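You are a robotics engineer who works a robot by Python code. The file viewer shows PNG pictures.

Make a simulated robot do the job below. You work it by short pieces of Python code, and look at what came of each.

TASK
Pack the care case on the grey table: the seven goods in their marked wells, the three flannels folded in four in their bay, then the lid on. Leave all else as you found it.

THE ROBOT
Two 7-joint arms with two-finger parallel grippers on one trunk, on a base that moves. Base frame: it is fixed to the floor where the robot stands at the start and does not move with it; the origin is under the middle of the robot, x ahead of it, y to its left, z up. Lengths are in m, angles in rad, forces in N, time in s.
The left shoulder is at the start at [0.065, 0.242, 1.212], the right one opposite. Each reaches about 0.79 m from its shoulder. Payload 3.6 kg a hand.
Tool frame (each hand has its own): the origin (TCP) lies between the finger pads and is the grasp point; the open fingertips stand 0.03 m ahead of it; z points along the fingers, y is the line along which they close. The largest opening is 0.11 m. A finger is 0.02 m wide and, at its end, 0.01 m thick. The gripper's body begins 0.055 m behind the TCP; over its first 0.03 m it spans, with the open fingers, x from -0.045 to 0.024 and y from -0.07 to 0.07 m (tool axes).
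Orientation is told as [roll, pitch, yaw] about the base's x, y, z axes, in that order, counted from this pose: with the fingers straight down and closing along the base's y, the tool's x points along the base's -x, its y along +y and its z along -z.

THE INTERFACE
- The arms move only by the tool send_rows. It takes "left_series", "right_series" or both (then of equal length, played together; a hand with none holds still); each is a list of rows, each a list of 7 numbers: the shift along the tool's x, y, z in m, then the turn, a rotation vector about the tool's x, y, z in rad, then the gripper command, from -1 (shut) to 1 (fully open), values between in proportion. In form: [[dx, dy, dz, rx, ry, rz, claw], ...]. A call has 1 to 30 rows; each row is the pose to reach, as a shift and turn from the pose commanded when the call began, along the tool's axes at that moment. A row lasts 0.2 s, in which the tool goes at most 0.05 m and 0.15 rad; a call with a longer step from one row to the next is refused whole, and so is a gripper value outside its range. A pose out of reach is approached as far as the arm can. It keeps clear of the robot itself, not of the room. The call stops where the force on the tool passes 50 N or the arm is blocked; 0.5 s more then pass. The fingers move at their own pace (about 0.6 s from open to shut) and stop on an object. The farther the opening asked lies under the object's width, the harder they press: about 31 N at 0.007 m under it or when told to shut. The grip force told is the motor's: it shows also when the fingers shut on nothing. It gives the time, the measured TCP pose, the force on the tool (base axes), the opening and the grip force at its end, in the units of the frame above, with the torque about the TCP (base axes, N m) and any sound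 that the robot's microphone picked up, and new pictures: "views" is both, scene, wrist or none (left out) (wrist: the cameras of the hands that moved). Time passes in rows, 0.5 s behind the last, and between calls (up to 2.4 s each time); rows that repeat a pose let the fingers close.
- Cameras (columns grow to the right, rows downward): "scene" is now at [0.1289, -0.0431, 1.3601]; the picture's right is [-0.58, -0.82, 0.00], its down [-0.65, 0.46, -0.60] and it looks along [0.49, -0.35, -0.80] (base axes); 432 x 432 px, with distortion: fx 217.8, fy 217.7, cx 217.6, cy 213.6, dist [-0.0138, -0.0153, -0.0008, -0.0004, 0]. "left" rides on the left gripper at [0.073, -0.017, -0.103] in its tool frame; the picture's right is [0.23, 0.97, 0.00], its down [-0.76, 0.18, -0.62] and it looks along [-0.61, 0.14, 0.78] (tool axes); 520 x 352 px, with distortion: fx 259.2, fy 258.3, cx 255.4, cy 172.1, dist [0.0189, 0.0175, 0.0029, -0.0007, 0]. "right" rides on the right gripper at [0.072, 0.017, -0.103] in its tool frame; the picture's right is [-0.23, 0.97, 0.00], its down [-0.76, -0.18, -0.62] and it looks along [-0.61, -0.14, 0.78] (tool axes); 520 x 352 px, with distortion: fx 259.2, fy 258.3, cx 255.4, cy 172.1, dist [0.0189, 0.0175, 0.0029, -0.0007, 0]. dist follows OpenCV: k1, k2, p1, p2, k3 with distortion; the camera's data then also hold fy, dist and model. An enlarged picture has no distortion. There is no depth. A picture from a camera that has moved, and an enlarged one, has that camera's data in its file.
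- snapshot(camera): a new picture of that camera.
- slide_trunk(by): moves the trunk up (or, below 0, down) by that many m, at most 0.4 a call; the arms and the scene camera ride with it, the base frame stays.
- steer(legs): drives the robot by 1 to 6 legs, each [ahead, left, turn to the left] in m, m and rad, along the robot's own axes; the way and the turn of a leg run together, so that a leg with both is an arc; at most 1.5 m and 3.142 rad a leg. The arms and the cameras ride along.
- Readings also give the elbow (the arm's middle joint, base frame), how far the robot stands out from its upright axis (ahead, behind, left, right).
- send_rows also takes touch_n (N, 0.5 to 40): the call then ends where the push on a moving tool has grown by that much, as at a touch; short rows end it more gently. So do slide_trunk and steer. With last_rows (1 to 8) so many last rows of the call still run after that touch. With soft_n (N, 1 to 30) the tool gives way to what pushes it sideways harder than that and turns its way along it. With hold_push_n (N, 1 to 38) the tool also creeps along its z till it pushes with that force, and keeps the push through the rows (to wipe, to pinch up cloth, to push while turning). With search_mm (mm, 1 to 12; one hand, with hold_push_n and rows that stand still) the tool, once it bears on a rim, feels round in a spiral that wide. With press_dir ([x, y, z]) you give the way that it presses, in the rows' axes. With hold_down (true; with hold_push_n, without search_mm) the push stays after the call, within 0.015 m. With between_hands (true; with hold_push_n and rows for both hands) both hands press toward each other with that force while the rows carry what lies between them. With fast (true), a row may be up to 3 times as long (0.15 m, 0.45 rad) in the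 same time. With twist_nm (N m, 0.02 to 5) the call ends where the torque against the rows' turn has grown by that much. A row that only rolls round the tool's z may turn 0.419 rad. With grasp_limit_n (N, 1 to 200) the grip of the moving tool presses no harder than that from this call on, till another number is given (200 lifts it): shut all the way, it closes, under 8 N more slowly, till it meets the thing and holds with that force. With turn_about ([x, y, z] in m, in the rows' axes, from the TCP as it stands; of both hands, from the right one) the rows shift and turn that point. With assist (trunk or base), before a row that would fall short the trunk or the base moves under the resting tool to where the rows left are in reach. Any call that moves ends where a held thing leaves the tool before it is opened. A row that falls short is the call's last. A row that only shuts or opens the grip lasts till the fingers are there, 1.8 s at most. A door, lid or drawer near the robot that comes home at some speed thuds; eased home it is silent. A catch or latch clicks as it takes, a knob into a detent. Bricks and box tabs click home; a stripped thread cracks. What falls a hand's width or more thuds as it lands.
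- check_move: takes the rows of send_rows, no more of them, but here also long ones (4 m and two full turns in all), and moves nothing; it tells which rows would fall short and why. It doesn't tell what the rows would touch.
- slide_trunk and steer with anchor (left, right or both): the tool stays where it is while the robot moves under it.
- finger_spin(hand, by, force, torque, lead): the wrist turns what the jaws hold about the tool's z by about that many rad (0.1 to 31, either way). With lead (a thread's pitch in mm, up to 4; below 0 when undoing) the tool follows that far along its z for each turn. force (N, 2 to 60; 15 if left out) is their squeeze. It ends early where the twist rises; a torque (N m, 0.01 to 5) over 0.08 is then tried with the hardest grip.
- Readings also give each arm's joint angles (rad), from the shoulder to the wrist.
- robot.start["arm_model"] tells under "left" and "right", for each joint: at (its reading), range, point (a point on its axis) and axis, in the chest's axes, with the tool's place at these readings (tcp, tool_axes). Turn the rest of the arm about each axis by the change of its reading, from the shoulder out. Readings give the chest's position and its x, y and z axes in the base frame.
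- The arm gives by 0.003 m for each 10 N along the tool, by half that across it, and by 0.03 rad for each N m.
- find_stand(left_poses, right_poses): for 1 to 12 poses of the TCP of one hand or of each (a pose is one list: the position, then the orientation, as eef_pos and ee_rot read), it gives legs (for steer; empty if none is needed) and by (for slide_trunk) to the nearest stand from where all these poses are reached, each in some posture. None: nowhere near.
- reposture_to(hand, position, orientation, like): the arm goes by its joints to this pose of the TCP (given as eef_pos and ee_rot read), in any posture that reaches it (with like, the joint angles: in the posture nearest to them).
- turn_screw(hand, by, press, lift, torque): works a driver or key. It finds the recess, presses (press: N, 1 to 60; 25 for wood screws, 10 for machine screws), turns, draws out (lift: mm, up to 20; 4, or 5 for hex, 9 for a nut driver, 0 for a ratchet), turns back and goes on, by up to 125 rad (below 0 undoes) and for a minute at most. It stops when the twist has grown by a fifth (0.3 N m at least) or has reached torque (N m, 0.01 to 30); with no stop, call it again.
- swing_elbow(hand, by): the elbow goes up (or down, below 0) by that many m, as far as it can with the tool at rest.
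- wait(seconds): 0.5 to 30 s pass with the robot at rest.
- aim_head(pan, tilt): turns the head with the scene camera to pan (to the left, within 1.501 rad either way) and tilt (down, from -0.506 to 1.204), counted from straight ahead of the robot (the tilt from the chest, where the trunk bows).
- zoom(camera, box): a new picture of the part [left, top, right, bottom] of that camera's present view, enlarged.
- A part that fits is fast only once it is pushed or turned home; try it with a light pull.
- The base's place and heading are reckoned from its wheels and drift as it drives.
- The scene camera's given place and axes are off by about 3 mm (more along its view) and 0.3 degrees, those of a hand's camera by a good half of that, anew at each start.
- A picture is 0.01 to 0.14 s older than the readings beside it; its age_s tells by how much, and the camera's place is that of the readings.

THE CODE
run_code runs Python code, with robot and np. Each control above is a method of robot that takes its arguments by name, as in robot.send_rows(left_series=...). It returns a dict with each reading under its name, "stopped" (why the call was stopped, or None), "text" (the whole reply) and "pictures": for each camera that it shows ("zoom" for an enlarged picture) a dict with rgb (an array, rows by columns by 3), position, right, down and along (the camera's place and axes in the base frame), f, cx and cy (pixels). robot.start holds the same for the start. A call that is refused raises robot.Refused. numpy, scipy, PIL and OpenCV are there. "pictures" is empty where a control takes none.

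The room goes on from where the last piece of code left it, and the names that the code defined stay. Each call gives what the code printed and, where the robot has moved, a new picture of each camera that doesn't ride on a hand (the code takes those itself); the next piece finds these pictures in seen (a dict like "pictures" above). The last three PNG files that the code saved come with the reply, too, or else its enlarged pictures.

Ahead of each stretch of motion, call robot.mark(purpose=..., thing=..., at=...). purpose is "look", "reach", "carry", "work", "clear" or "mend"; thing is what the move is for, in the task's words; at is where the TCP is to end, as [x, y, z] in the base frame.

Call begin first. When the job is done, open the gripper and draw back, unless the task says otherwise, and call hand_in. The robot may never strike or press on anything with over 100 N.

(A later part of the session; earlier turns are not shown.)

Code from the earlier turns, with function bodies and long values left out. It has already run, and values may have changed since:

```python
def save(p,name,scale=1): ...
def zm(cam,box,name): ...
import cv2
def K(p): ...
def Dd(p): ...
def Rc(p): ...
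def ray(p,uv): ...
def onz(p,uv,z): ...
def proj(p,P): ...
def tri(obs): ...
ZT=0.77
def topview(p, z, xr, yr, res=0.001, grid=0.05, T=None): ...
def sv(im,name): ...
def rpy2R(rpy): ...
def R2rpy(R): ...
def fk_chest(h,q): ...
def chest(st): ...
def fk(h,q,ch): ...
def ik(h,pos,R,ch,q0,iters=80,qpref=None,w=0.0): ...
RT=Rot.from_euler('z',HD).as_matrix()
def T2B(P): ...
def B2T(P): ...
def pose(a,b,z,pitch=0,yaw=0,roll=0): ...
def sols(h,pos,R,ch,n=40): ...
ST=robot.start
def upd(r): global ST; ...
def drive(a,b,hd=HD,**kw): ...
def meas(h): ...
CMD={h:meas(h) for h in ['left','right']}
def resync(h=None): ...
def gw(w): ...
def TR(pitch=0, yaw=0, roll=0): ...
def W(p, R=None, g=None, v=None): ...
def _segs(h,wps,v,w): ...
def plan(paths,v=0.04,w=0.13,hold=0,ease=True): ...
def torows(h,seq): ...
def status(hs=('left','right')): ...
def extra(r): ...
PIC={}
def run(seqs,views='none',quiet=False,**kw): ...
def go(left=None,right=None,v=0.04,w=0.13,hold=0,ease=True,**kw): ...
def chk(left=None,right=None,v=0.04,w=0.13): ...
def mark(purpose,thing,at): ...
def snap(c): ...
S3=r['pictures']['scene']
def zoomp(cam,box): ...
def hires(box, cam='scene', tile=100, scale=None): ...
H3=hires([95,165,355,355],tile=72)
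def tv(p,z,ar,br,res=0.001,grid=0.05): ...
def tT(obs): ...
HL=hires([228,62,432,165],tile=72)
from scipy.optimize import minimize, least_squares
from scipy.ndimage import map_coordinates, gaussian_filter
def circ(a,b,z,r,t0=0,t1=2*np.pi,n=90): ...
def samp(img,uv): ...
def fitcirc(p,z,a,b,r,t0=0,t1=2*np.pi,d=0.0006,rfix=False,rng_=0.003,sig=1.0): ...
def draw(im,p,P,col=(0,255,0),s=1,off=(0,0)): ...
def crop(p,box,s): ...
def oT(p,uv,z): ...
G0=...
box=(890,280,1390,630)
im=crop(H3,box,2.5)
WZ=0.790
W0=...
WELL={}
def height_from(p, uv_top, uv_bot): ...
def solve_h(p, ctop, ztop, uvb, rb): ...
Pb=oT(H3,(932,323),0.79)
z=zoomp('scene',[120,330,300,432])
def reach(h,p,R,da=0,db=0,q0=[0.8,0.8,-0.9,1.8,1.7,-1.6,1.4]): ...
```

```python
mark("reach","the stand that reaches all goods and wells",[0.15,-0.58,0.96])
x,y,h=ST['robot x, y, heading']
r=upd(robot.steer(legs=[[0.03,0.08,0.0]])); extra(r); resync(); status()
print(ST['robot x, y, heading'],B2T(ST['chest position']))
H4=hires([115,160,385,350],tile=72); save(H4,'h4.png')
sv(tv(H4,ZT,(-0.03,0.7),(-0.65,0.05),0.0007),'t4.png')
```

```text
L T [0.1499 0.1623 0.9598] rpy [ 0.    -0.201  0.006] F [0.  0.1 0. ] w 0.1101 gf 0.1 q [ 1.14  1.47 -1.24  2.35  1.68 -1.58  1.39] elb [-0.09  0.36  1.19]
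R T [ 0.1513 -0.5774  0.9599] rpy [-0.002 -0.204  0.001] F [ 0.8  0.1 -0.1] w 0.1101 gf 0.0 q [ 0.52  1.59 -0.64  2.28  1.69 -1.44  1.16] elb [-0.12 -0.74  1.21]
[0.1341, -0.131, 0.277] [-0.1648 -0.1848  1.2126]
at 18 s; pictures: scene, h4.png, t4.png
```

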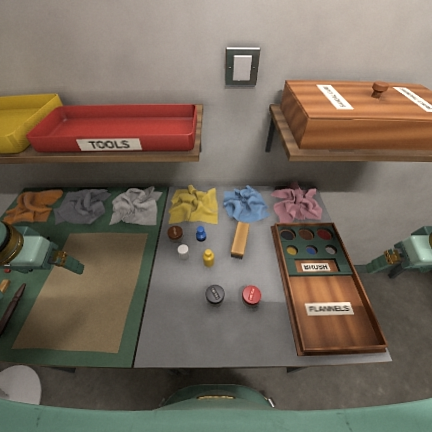

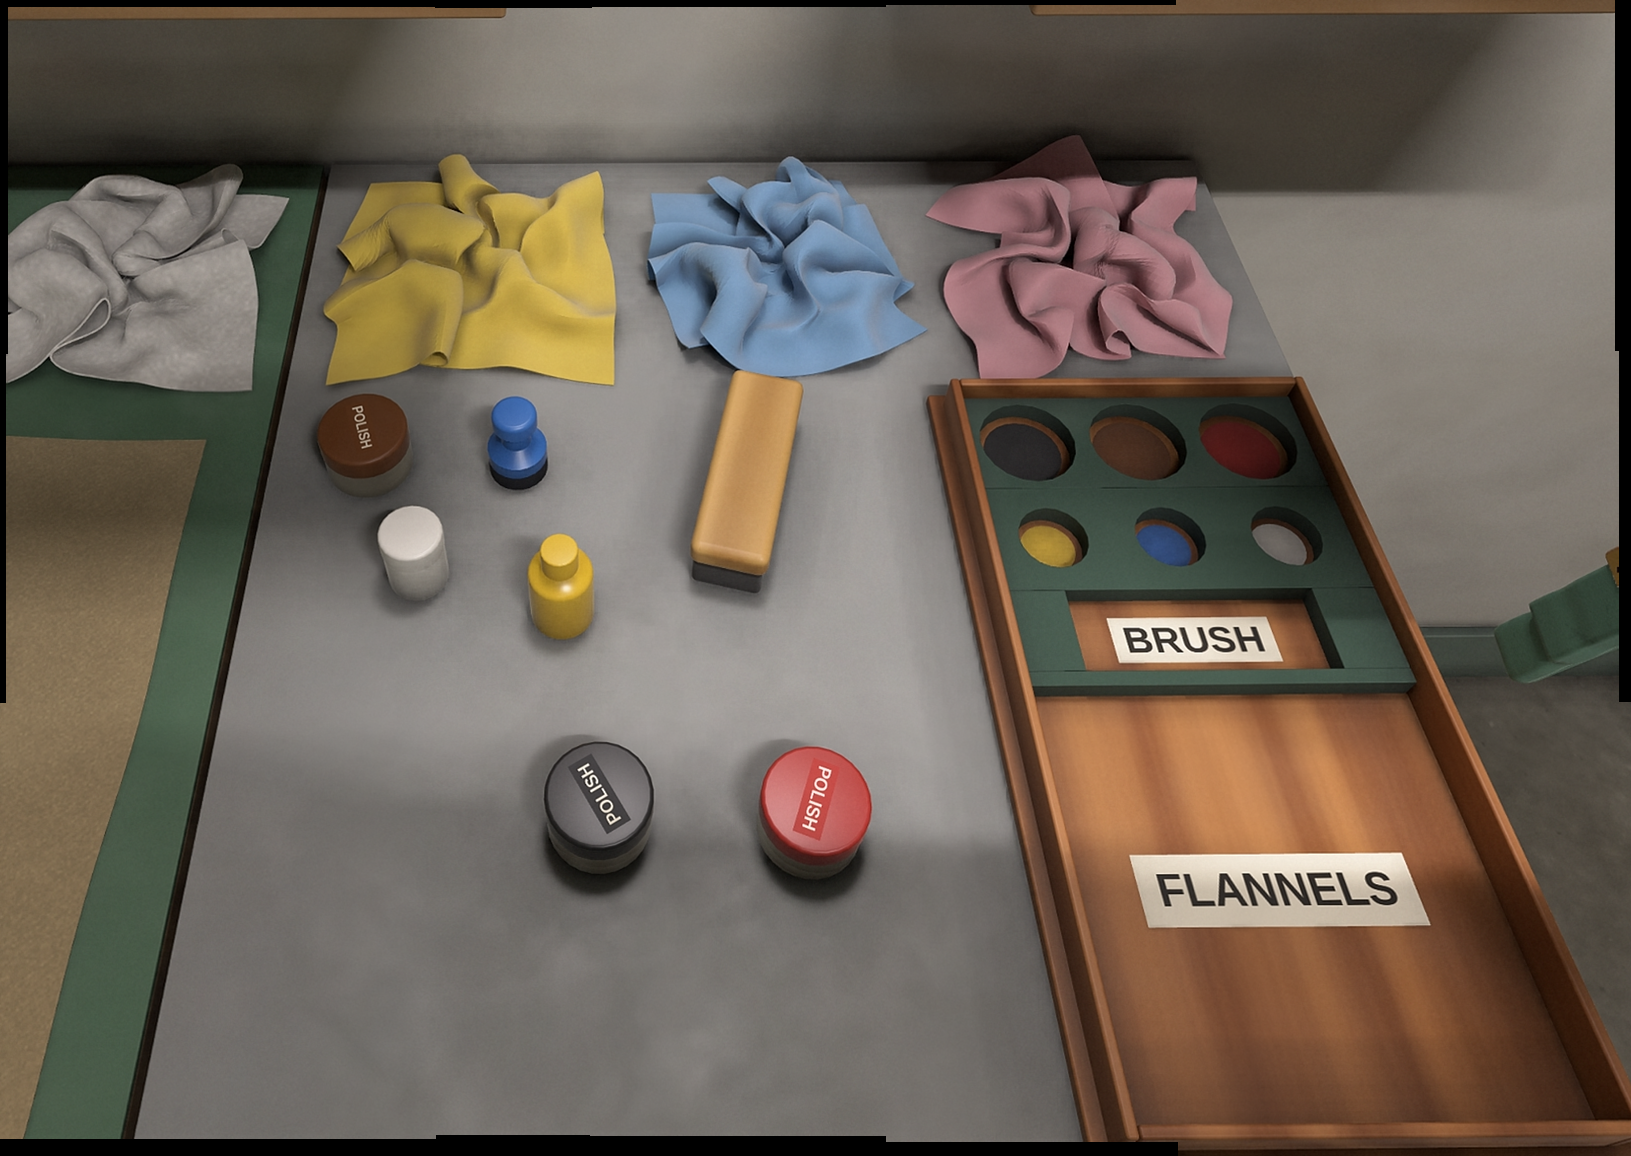

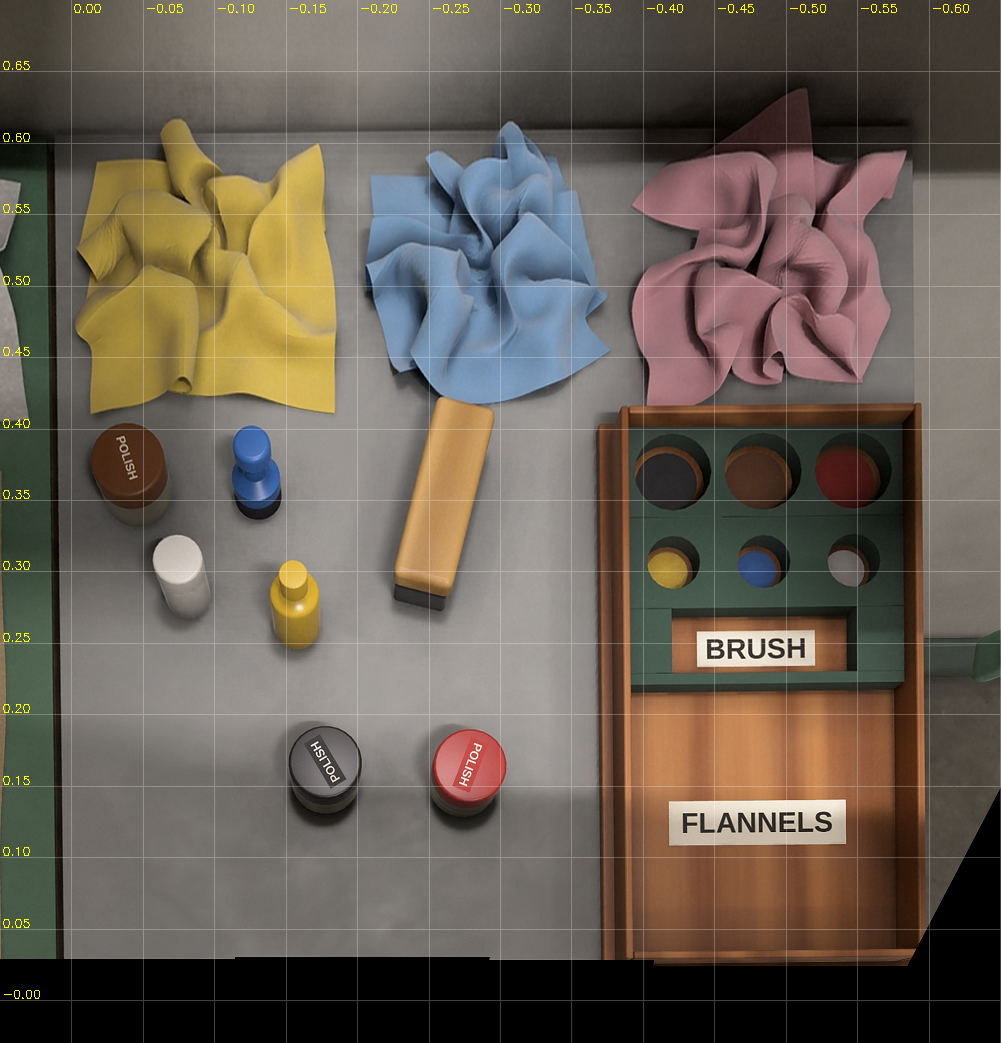

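```python
def ona(p,uv,a):
    o=B2T(p['position']); d=ray(p,uv)[0]@RT
    return o+d*(a-o[0])/d[0]
for aw in [0.605,0.615]:
    P=ona(HL,(72,279),aw); print(P, oT(HL,[(123,546),(1175,538)],P[2]), ona(HL,(122,578),oT(HL,(123,546),P[2])[0]))
    print(' lid bottom',oT(HL,[(177,513),(1090,507),(122,298)],P[2]))
G={'red':((816,800),0.024,0.804),'black':((599,795),0.024,0.804),'brown':((363,429),0.024,0.804),
    'white':((411,532),0.016,0.812),'yellow':((559,549),0.009,0.830),'blue':((514,414),0.012,0.82)}
GOOD={}
for k,(uv,r,z) in G.items():
    c=oT(H4,uv,z); x=fitcirc(H4,z,c[0],c[1],r,t0=-np.pi/2-0.3,t1=np.pi/2+0.3); GOOD[k]=np.r_[x[:2],z]; print(k,x)
for k,x0 in list(WELL.items()):
    x=fitcirc(H4,WZ,x0[0],x0[1]-0.002,x0[2]); print('well',k,x,x-x0); WELL[k]=x
print(oT(H4,[(1065,590),(1312,589),(1344,668),(1085,671)],WZ))
print(oT(H4,[(692,555),(767,563),(803,383),(737,371)],0.802), oT(H4,[(694,580),(759,592)],ZT))
HL4=hires([262,70,432,170],tile=72); save(HL4,'hl.png')
```

```text
[ 0.605  -0.3366  1.0958] [[ 0.3412 -0.3386  1.0958]
 [ 0.3469 -0.7634  1.0958]] [ 0.3412 -0.3399  1.0811]
 lid bottom [[ 0.366  -0.3634  1.0958]
 [ 0.3706 -0.7438  1.0958]
 [ 0.5802 -0.3614  1.0958]]
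[ 0.615  -0.3376  1.092 ] [[ 0.3474 -0.3397  1.092 ]
 [ 0.3532 -0.7705  1.092 ]] [ 0.3474 -0.3409  1.077 ]
 lid bottom [[ 0.3726 -0.3648  1.092 ]
 [ 0.3772 -0.7507  1.092 ]
 [ 0.5898 -0.3627  1.092 ]]
red [ 0.152  -0.274   0.0232]
black [ 0.1535 -0.1777  0.0242]
brown [ 0.3532 -0.0473  0.0242]
white [ 0.2824 -0.0817  0.016 ]
yellow [ 0.2619 -0.1577  0.0088]
blue [ 0.3511 -0.1308  0.012 ]
well black [ 0.3554 -0.4127  0.0258] [-0.0006 -0.0023 -0.    ]
well brown [ 0.3559 -0.4737  0.0259] [-0.0007 -0.0022  0.    ]
well red [ 0.3566 -0.5348  0.0258] [-0.0007 -0.0022 -0.0001]
well yellow [ 0.2942 -0.4132  0.0178] [-0.0007 -0.0022 -0.    ]
well blue [ 0.2948 -0.4742  0.0178] [-0.0007 -0.0023  0.    ]
well white [ 0.2956 -0.5352  0.0177] [-0.0005 -0.002  -0.0001]
[[ 0.2629 -0.4123  0.79  ]
 [ 0.2637 -0.5373  0.79  ]
 [ 0.2207 -0.5374  0.79  ]
 [ 0.219  -0.4118  0.79  ]]
[[ 0.2757 -0.2238  0.802 ]
 [ 0.2711 -0.2613  0.802 ]
 [ 0.3869 -0.2906  0.802 ]
 [ 0.3955 -0.254   0.802 ]] [[ 0.2799 -0.2265  0.77  ]
 [ 0.2728 -0.2602  0.77  ]]
at 18 s; pictures: hl.png
```

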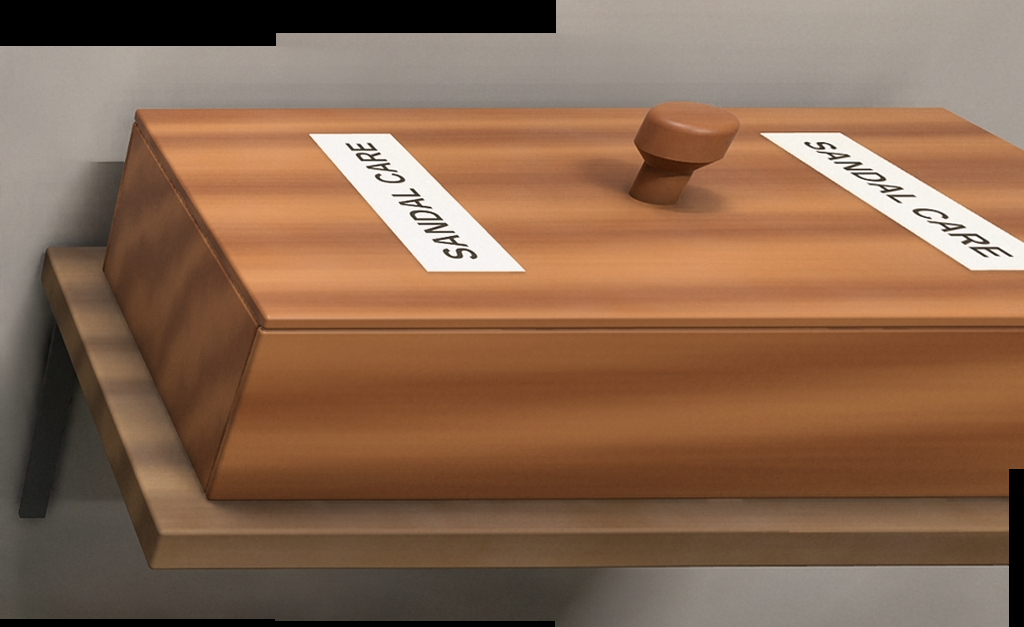

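```python
def Rt(R): return RT.T@R
def tcp_for(F,R,d=0.03): return np.array(F,float)-d*Rt(R)[:,2]
def tipT(h,d=0.03):
    p,R=meas(h); return B2T(p+d*R[:,2])
def fit3(p,c,r,t0=0,t1=2*np.pi,d=0.0005,rng_=0.005,sig=1.5,step=0.00125):
    img=gaussian_filter(p['rgb'].astype(np.float32),(sig,sig,0))
    o=B2T(p['position']); v=np.array(c)-o; v/=np.linalg.norm(v); e1=np.cross(v,[0,0,1]); e1/=np.linalg.norm(e1); e2=np.cross(v,e1); Bm=np.array([e1,e2,v*3])
    def sc(x,d=d):
        q=c+x@Bm
        i=samp(img,proj(p,circ(q[0],q[1],q[2],r-d,t0,t1,60))); oo=samp(img,proj(p,circ(q[0],q[1],q[2],r+d,t0,t1,60)))
        return -np.mean(np.sqrt(np.linalg.norm(i-oo,axis=1)+1e-3))
    g=np.arange(-rng_,rng_+1e-6,step)
    cs=sorted([(sc(np.array([x,y,z]),2*d),x,y,z) for x in g for y in g for z in (-0.0015,0,0.0015)])
    best=None
    for c0 in cs[:4]:
        x0=np.array(c0[1:]); res=minimize(sc,x0,method='Nelder-Mead',options=dict(initial_simplex=np.vstack([x0,x0+0.0006*np.eye(3)]),xatol=2e-5,fatol=1e-4))
        if best is None or res.fun<best.fun: best=res
    return c+best.x@Bm
def zoom_at(cam,P,half,p=None):
    p=p or snap(cam); uv=proj(p,T2B(P)); Ht,Wd=p['rgb'].shape[:2]
    hw=half*Wd/Ht
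    l=np.clip(uv[0]-hw,0,Wd-2*hw); t=np.clip(uv[1]-half,0,Ht-2*half)
    return zoomp(cam,[l,t,l+2*hw,t+2*half])
RG=TR(-0.5,0.7)
def tinF(c,R,z=0.796):
    d=Rt(R)[:,2].copy(); d[2]=0; d/=np.linalg.norm(d)
    return np.r_[np.array(c[:2])+0.005*d[:2],z]
g=tcp_for(tinF(GOOD['red'],RG),RG); pre=g+[0,0,0.04]
mark("reach","red polish tin",g)
go(right=[W(pre+[0,-0.06,0.04],TR(-0.45,0.6),gw(0.08)),W(pre,RG,gw(0.075))])
Z=zoom_at('right',GOOD['red'],70)
c=fit3(Z,GOOD['red'],0.024,0.7-1.9,0.7+1.9); print(c,c-GOOD['red'])
im=Z['rgb'].copy(); draw(im,Z,circ(*c,0.024)); draw(im,Z,circ(c[0],c[1],c[2]-0.034,0.022),(255,0,255)); sv(cv2.resize(im,None,fx=2,fy=2,interpolation=cv2.INTER_CUBIC),'z1.png'); save(PIC['right'],'r.png',2)
```

```text
R T [ 0.1441 -0.2801  0.8626] rpy [-0.002 -0.501  0.705] F [ 3.4 -0.7  0.8] w 0.0762 gf 0.1 q [ 0.51  0.67 -1.03  2.3   0.95 -1.69  1.04] elb [-0.04 -0.6   0.97]
  >> right joints allow a turn about the tool's z of: [2.618, -5.061]
[ 0.1525 -0.2746  0.798 ] [ 0.0005 -0.0005 -0.006 ]
at 20 s; pictures: scene, z1.png, r.png
```

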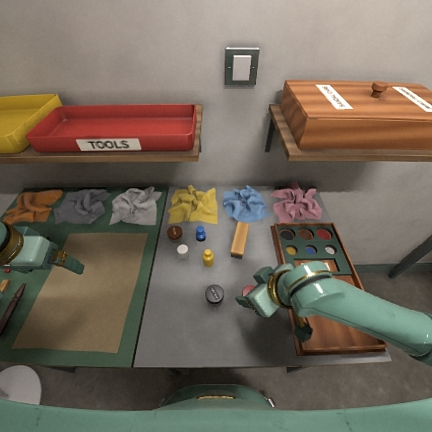

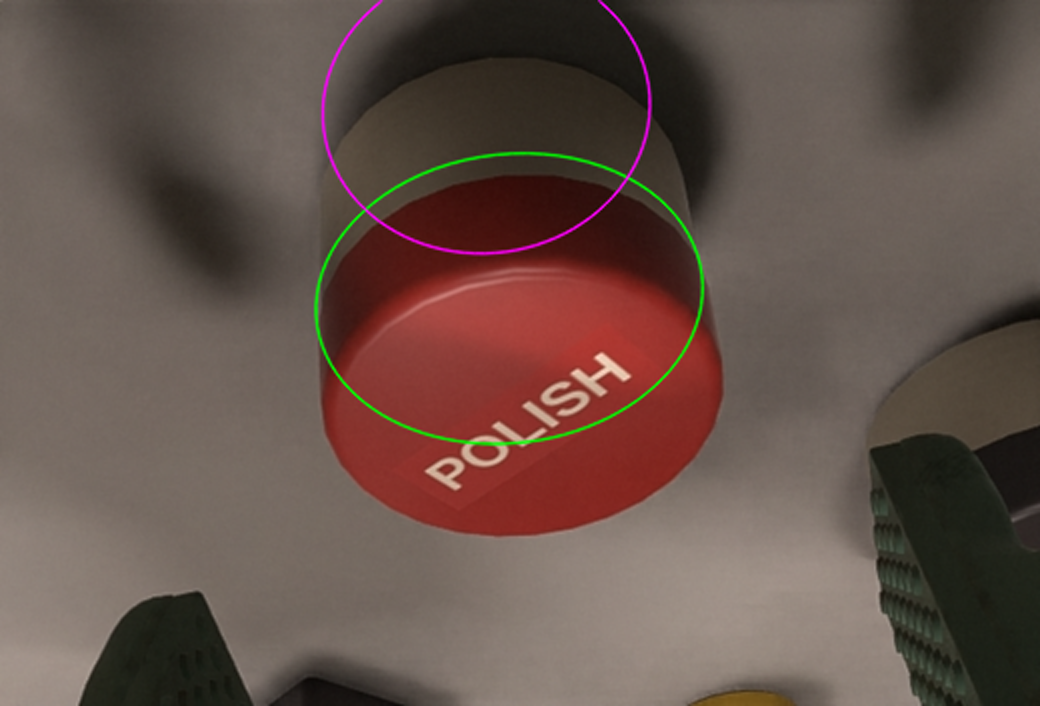

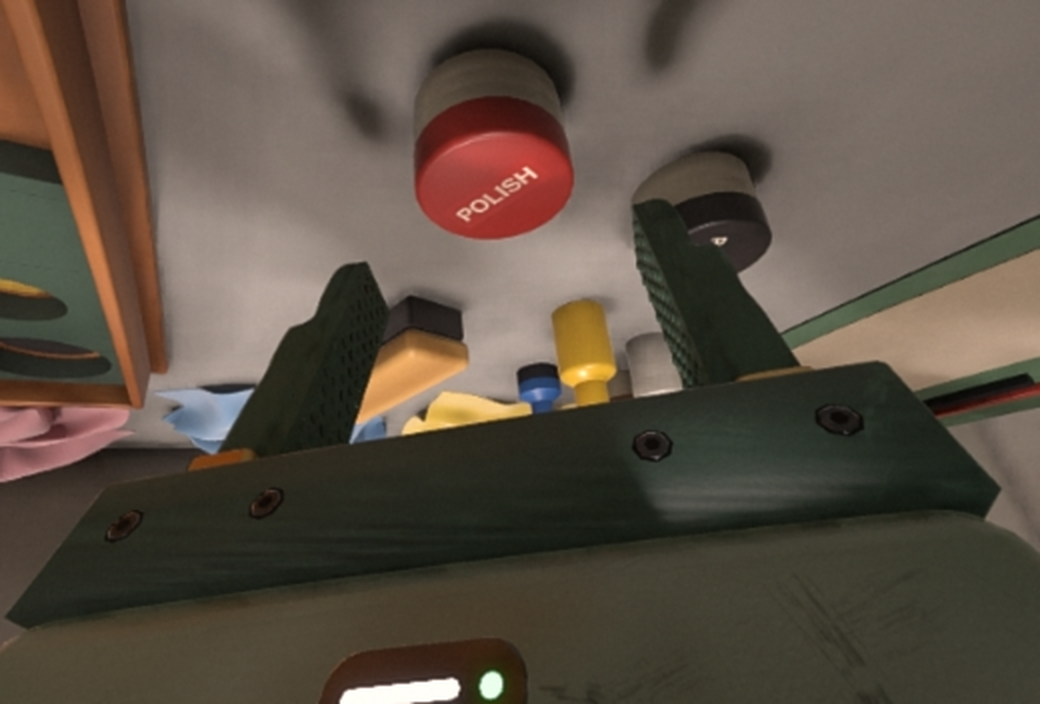

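```python
def fitm(p,c,rings,rng_=0.006,zr=0.006,d=0.0004,sig=1.2,step=0.0015):
    # rings: (dz, r, side) side: 'far','near','all' as seen from the camera ; c = reference centre
    img=gaussian_filter(p['rgb'].astype(np.float32),(sig,sig,0)); img2=gaussian_filter(p['rgb'].astype(np.float32),(sig*2.5,sig*2.5,0))
    o=B2T(p['position']); c=np.array(c,float); v=c-o; az=np.arctan2(v[1],v[0]); v/=np.linalg.norm(v)
    e1=np.cross(v,[0,0,1]); e1/=np.linalg.norm(e1); e2=np.cross(v,e1); Bm=np.array([e1,e2,v])
    def offs(dd):
        out=[]
        for rg in rings:
            dz,r,side=rg[:3]; hw=rg[3] if len(rg)>3 else 1.45
            da,db=rg[4] if len(rg)>4 else (0,0)
            t={'far':np.linspace(az-hw,az+hw,36),'near':np.linspace(az+np.pi-hw,az+np.pi+hw,36),'all':np.linspace(0,2*np.pi,72)}[side]
            out.append(np.c_[da+(r+dd)*np.cos(t),db+(r+dd)*np.sin(t),np.full(len(t),dz)])
        return np.vstack(out)
    OI={k:(offs(-k*d),offs(k*d)) for k in (1,3)}
    def sc(x,k=1):
        q=c+x@Bm; I=img if k==1 else img2
        i=samp(I,proj(p,T2B(q+OI[k][0]))); oo=samp(I,proj(p,T2B(q+OI[k][1])))
        return -np.mean(np.sqrt(np.linalg.norm(i-oo,axis=1)+1e-3))
    g=np.arange(-rng_,rng_+1e-6,step)
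    cs=sorted([(sc(np.array([x,y,z]),3),x,y,z) for x in g for y in g for z in np.linspace(-zr,zr,3)])
    best=None
    for c0 in cs[:4]:
        x0=np.array(c0[1:])
        for k in (3,1):
            res=minimize(sc,x0,args=(k,),method='Nelder-Mead',options=dict(initial_simplex=np.vstack([x0,x0+np.diag([0.0006,0.0006,0.002])]),xatol=3e-5,fatol=1e-4)); x0=res.x
        if best is None or res.fun<best.fun: best=res
    return c+best.x@Bm
def showm(p,items,name,s=2):
    im=cv2.resize(np.ascontiguousarray(p['rgb']),None,fx=s,fy=s,interpolation=cv2.INTER_CUBIC)
    for c,rings in items:
        for rg in rings:
            da,db=rg[4] if len(rg)>4 else (0,0)
            draw(im,p,circ(c[0]+da,c[1]+db,c[2]+rg[0],rg[1]),(0,255,0),s)
    sv(im,name)
c0=oT(Z,(521/2,402/2),0.803); print(c0)
c=fitm(Z,c0,[(-0.001,0.024,'far')]); print(c)
c2=fitm(Z,c-[0,0,0.012],[(0,0.024,'near')],rng_=0.003); print(c2)
c3=fitm(Z,c-[0,0,0.03],[(0,0.0225,'near',1.1)],rng_=0.003); print(c3)
showm(Z,[(c,[(-0.001,0.024)]),(c2,[(0,0.024)]),(c3,[(0,0.0225)])],'z1.png')
print(B2T(Z['position']))
Rp=PIC['right']
# finger tips
p,R=meas('right'); w=ST['right_width']
for y in (-w/2,w/2): print(proj(Rp,p+R@np.array([0.01,y,0.03]))*2,proj(Rp,p+R@np.array([-0.01,y,0.03]))*2)
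```

```text
[ 0.161  -0.2694  0.803 ]
[ 0.1547 -0.2729  0.8128]
[ 0.1523 -0.2745  0.8015]
[ 0.1477 -0.2771  0.7884]
[ 0.0453 -0.3405  0.9184]
[374.2157 258.8012] [399.0169 313.3085]
[637.8189 201.817 ] [643.3193 264.7568]
at 20 s; pictures: z1.png
```

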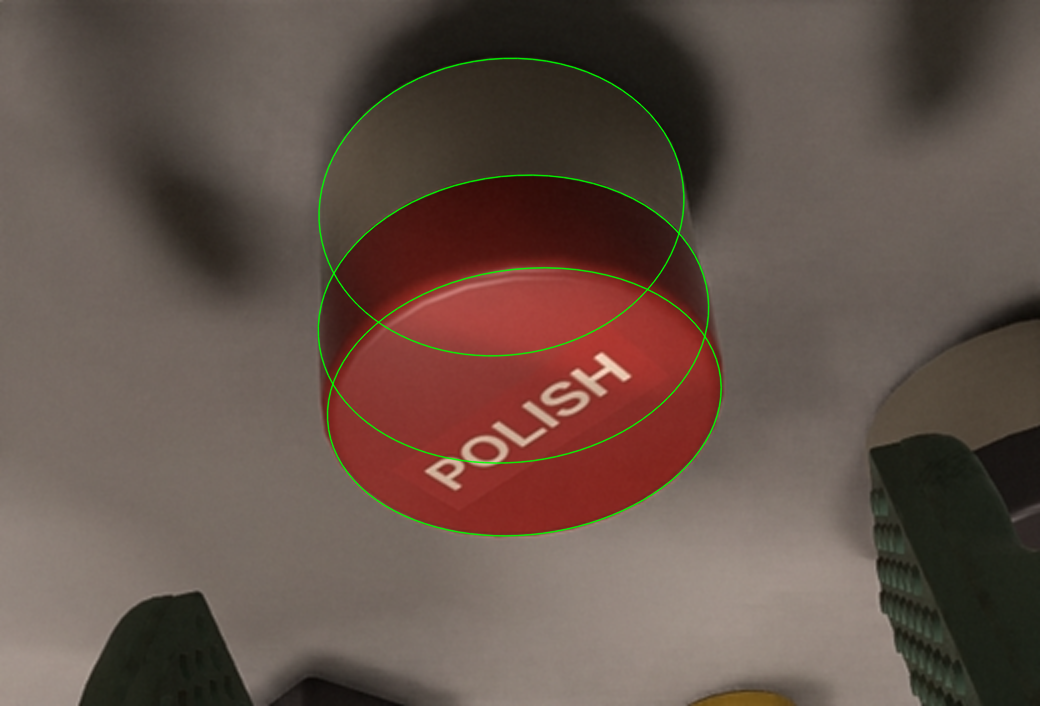

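```python
Zpre=Z
ctop=np.array([0.1550,-0.2727,0.8115])
g=tcp_for(tinF(ctop,RG,ctop[2]-0.009),RG)
mark("reach","red polish tin",g)
go(right=[W(g,RG,gw(0.066))],v=0.02)
Z=zoom_at('right',ctop-[0,0,0.012],90)
c=fitm(Z,ctop,[(-0.001,0.024,'far',1.2),(-0.0135,0.024,'near',1.2)]); print(c)
showm(Z,[(c,[(-0.001,0.024),(-0.0135,0.024),(-0.033,0.0225)])],'z1.png')
save(Zpre,'z2.png',2)
```

```text
R T [ 0.1472 -0.2796  0.8289] rpy [-0.002 -0.499  0.703] F [ 3.4 -0.6  0.7] w 0.065 gf 0.0 q [ 0.47  0.66 -1.05  2.21  0.85 -1.56  0.96] elb [-0.04 -0.6   0.97]
  >> right joints allow a turn about the tool's z of: [2.793, -5.061]
[ 0.1528 -0.2743  0.8151]
at 21 s; pictures: scene, z1.png, z2.png
```

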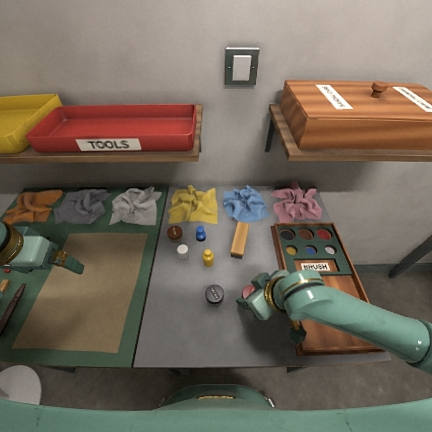

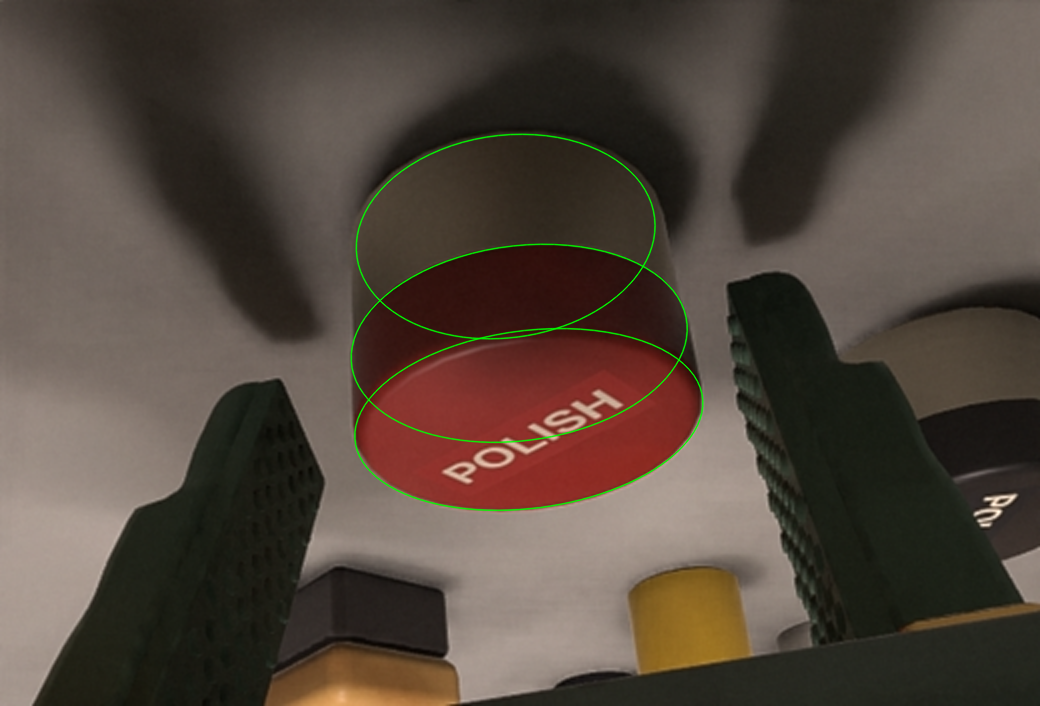

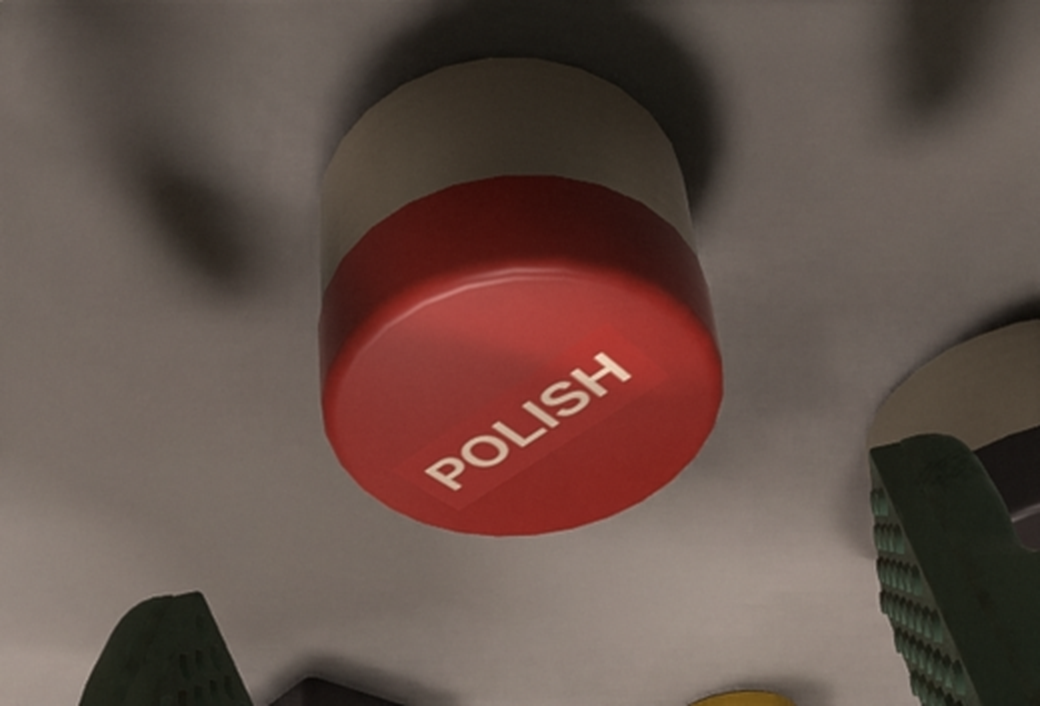

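```python
print(tT([(Zpre,(458/2,490/2)),(Z,(472/2,484/2))]),tT([(Zpre,(631/2,371/2)),(Z,(622/2,403/2))]),tT([(Zpre,(426/2,471/2)),(Z,(443/2,469/2))]))
TIN=[(-0.0012,0.024,'far',1.3),(-0.0135,0.024,'near',1.3),(-0.0335,0.023,'near',1.0)]
for p in (Zpre,Z): print(fitm(p,c,TIN))
print(tipT('right'))
```

```text
(array([ 0.164 , -0.2781,  0.8172]), [0.0001, 0.0001]) (array([ 0.1376, -0.2691,  0.8174]), [0.0002, 0.0002]) (array([ 0.1643, -0.2823,  0.8152]), [0.0, 0.0])
[ 0.1526 -0.2742  0.8146]
[ 0.1529 -0.2741  0.8152]
[ 0.1582 -0.2704  0.8026]
at 21 s; pictures: none, as the robot has not moved
```

```python
ctop=np.array([0.1525,-0.2743,0.8152])
g=tcp_for(tinF(ctop,RG,ctop[2]-0.0085),RG)
mark("reach","red polish tin",g)
go(right=[W(g,RG,gw(0.056))],ease=False,quiet=True)
go(right=[W(g,RG,-1)],ease=False)
off=g-ctop   # tcp relative to the tin's top centre
DZ=0.010
wl=WELL['red']; hov=np.array([wl[0],wl[1],WZ+DZ+0.034+0.012])+off
mark("carry","red polish tin",hov-[0,0,0.021])
up=0.035
go(right=[W(g+[0,0,up+0.005],RG),W(g+[0.04,-0.06,up+0.02],RG),W(hov+[-0.02,0.02,0.02],RG),W(hov,RG,v=0.02)])
Z=zoom_at('right',hov-off-[0,0,0.03],110); save(Z,'z1.png',2); save(PIC['right'],'r.png',2)
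```

```text
>> right joints allow a turn about the tool's z of: [2.793, -5.061]
R T [ 0.1451 -0.2806  0.8333] rpy [ 0.002 -0.497  0.703] F [ 3.4 -0.7  0.8] w 0.0464 gf 31.6 q [ 0.47  0.67 -1.04  2.23  0.86 -1.57  0.97] elb [-0.04 -0.6   0.97]
  >> right joints allow a turn about the tool's z of: [2.793, -5.061]
R T [ 0.3491 -0.5416  0.8639] rpy [-0.002 -0.501  0.699] F [ 3.5 -0.5  0.2] w 0.0464 gf 30.8 q [ 0.77  0.9  -0.72  1.43  1.62 -1.26 -0.11] elb [-0.   -0.66  1.06]
  >> right joints allow a turn about the tool's z of: [3.142, -2.793]
at 26 s; pictures: scene, z1.png, r.png
```

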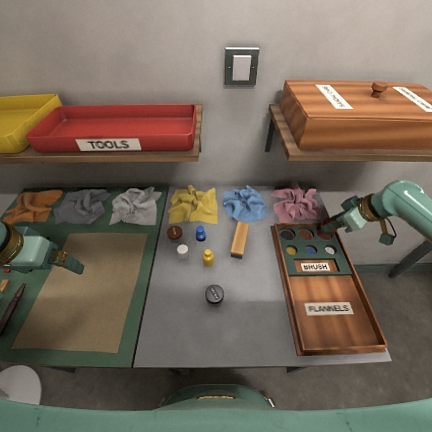

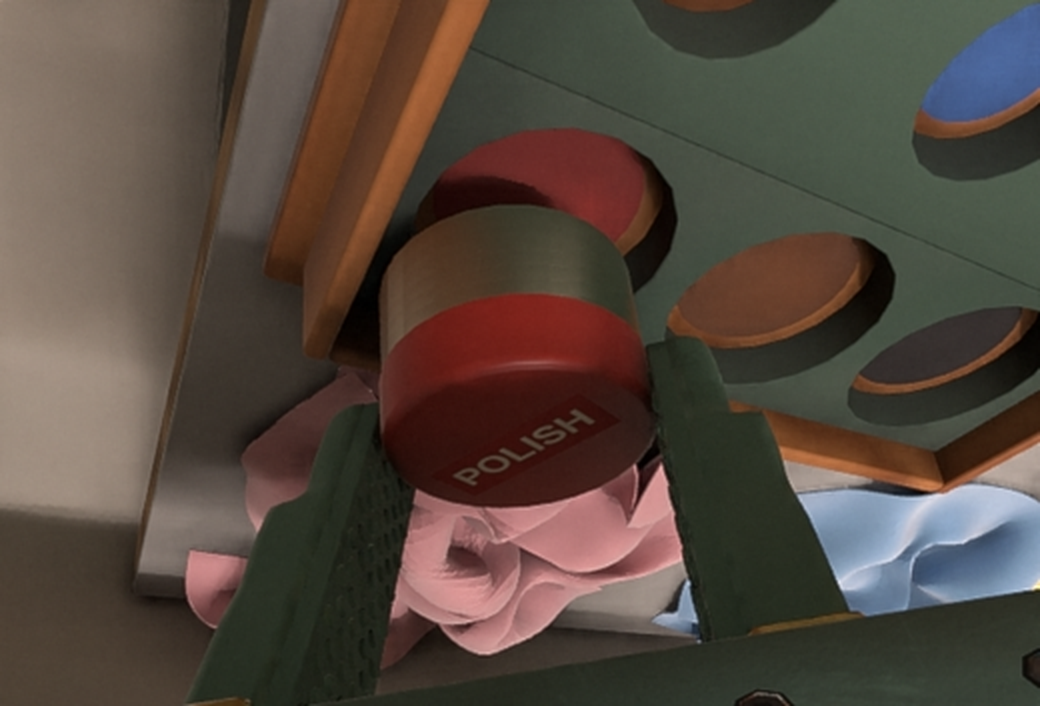

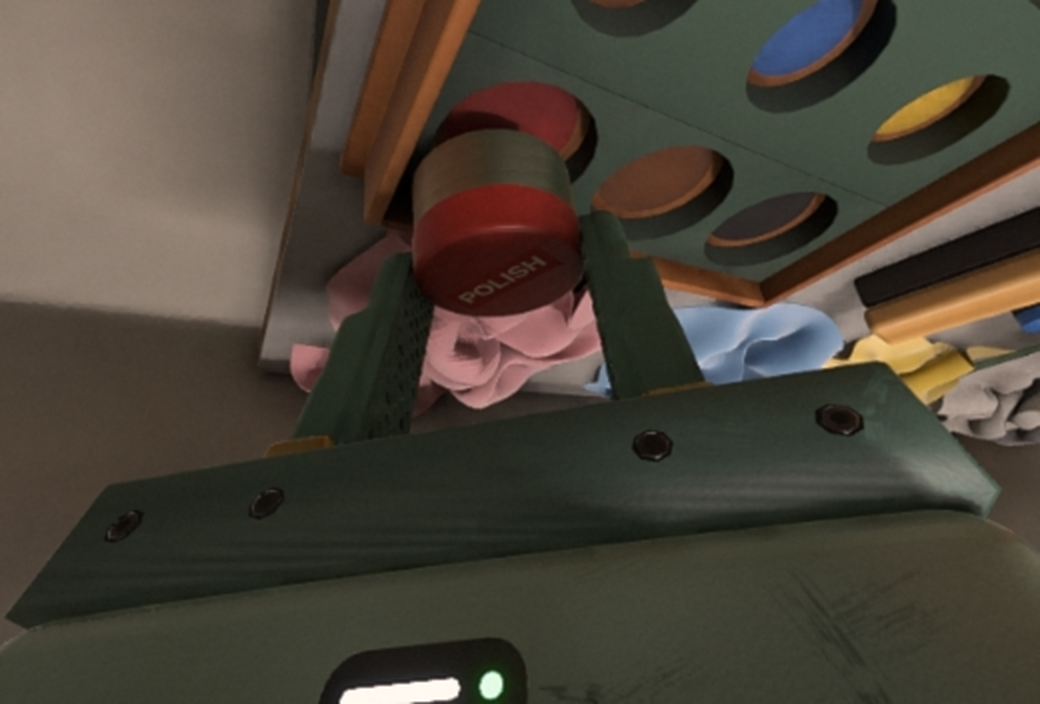

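```python
def wellrings(ref,vis):
    w0=WELL[ref]
    return [(0,WELL[k][2],s,hw,(WELL[k][0]-w0[0],WELL[k][1]-w0[1])) for k,s,hw in vis]
Zw=zoomp('right',[180,0,520,230])
rg=wellrings('red',[('red','near',1.4),('brown','all',0),('black','all',0),('blue','far',1.6),('yellow','all',0),('white','far',0.9)])
cw=fitm(Zw,[wl[0],wl[1],WZ+DZ],rg,rng_=0.009,zr=0.008,d=0.0006,sig=0.8); print('well',cw, cw-[wl[0],wl[1],WZ])
ct=fitm(Z,hov-off,TIN,rng_=0.003); print('tin',ct,ct-(hov-off))
showm(Zw,[(cw,rg),(ct,TIN)],'z1.png')
Hs=hires([290,195,362,267],tile=72); save(Hs,'z2.png',2)
```

```text
well [ 0.354  -0.5298  0.8012] [-0.0026  0.0049  0.0112]
tin [ 0.3589 -0.5368  0.8457] [ 0.0023 -0.0021 -0.0003]
at 26 s; pictures: z1.png, z2.png
```

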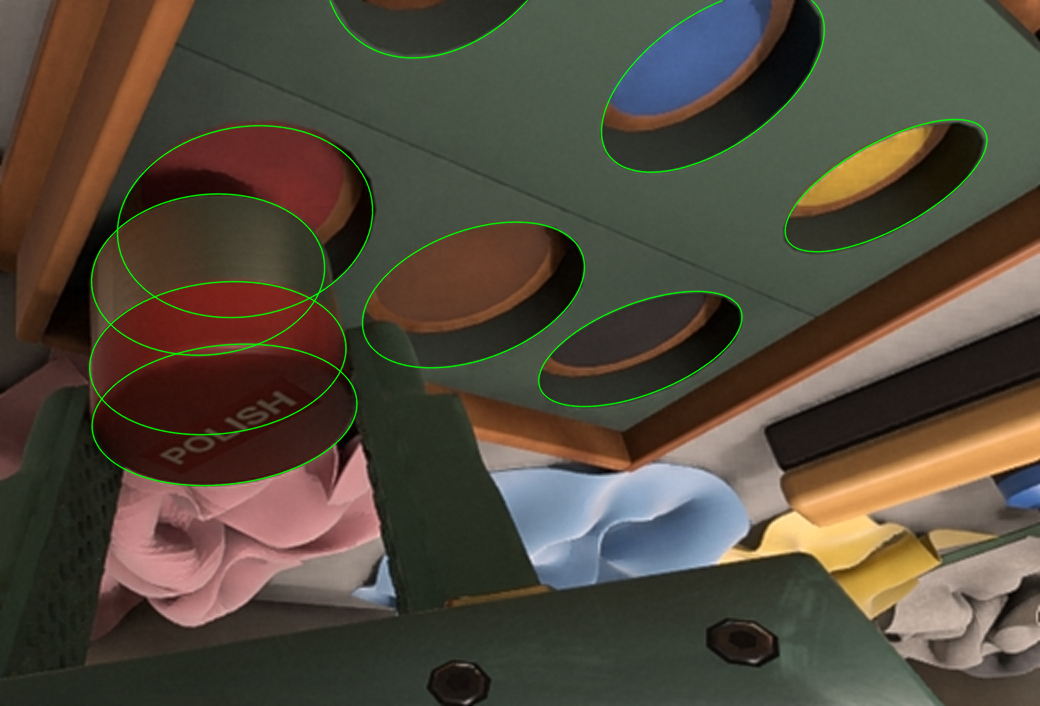

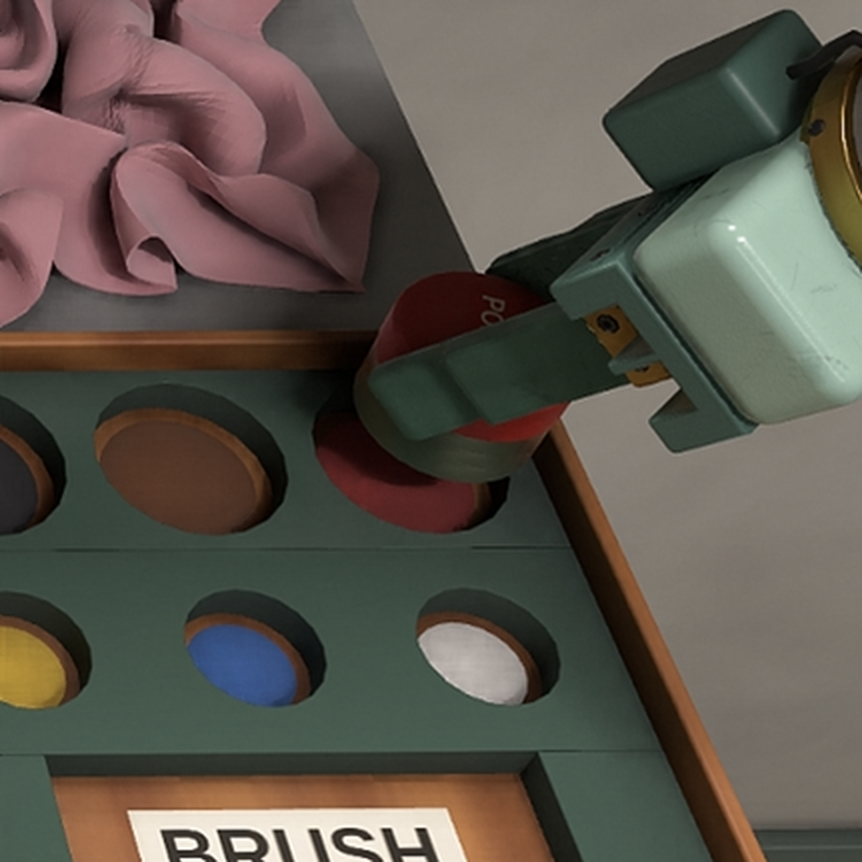

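```python
P=oT(Hs,[(358/2,400/2),(380/2,441/2),(420/2,470/2),(465/2,484/2),(505/2,478/2)],WZ+0.0105)
res=least_squares(lambda x:np.linalg.norm(P[:,:2]-x,axis=1)-0.023,wl[:2]); print(res.x,res.x-wl[:2],res.fun)
```

```text
[ 0.3624 -0.543 ] [ 0.0058 -0.0083] [ 0.0002 -0.0002 -0.0002  0.0003 -0.    ]
at 26 s; pictures: none, as the robot has not moved
```

```python
def cmdT(h): return B2T(CMD[h][0])
cur=B2T(meas('right')[0]); t1=cur+[-0.0052,0.0073,-0.004]; t2=t1+[0,0,-0.017]
mark("carry","red polish tin",t2)
r=go(right=[W(t1,RG),W(t2,RG)],v=0.008,ease=False,touch_n=4)
print(r['stopped'],t2)
Z=zoom_at('right',t2-off-[0,0,0.02],110); save(Z,'z1.png',2)
```

```text
R T [ 0.3429 -0.5345  0.8428] rpy [ 0.    -0.501  0.699] F [ 0.3 -0.2 -0.5] w 0.0464 gf 30.9 q [ 0.73  0.88 -0.73  1.42  1.57 -1.22 -0.12] elb [-0.01 -0.66  1.05]
  >> right joints allow a turn about the tool's z of: [3.142, -2.793]
None [ 0.3439 -0.5343  0.8429]
at 27 s; pictures: scene, z1.png
```

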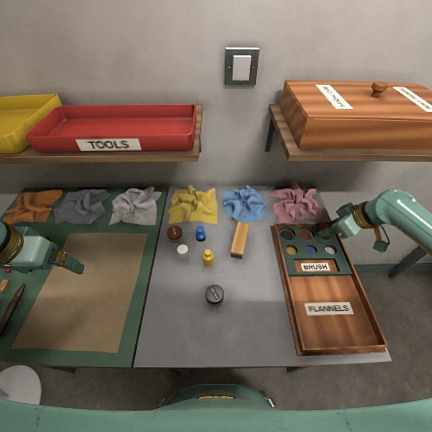

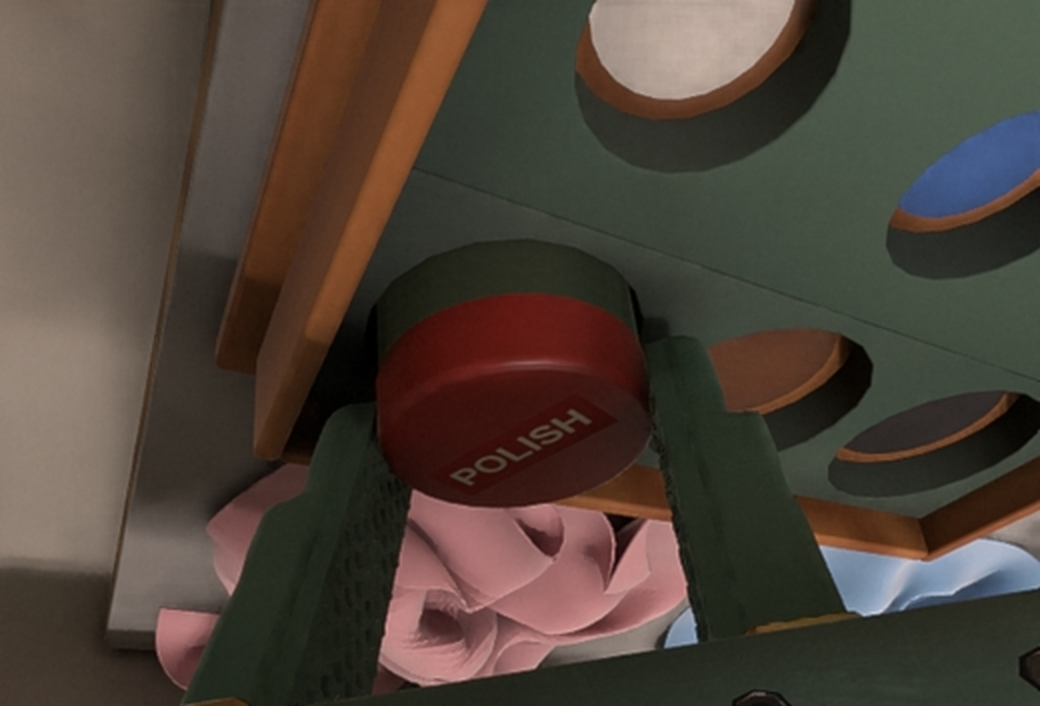

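```python
cur=cmdT('right')
mark("clear","red polish tin",cur+[-0.01,0,0.04])
go(right=[W(cur,RG,gw(0.053))],ease=False,quiet=True)
ctop=GOOD['black']+[0.0005,0,0.011]
g=tcp_for(tinF(ctop,RG,ctop[2]-0.0085),RG); pre=g+[0,0,0.03]
mark("reach","black polish tin",g)
go(right=[W(cur+[-0.002,-0.002,0.025],RG,gw(0.054),v=0.02),W(cur+[-0.03,0.03,0.05],RG,gw(0.06)),W(pre+[0.02,-0.04,0.025],RG,gw(0.07)),W(pre,RG,gw(0.07))])
Z=zoom_at('right',ctop-[0,0,0.012],80)
c=fitm(Z,ctop,TIN); print(c,c-ctop); showm(Z,[(c,TIN)],'z1.png')
```

```text
>> right joints allow a turn about the tool's z of: [3.142, -2.793]
R T [ 0.1454 -0.1846  0.8633] rpy [ 0.002 -0.501  0.694] F [ 0.2 -0.1  0.1] w 0.0704 gf 0.0 q [ 0.62  0.36 -1.18  2.14  0.92 -1.86  1.23] elb [ 0.01 -0.51  0.95]
  >> right joints allow a turn about the tool's z of: [2.094, -5.411]
[ 0.1552 -0.18    0.8145] [ 0.0013 -0.0022 -0.0005]
at 31 s; pictures: scene, z1.png
```

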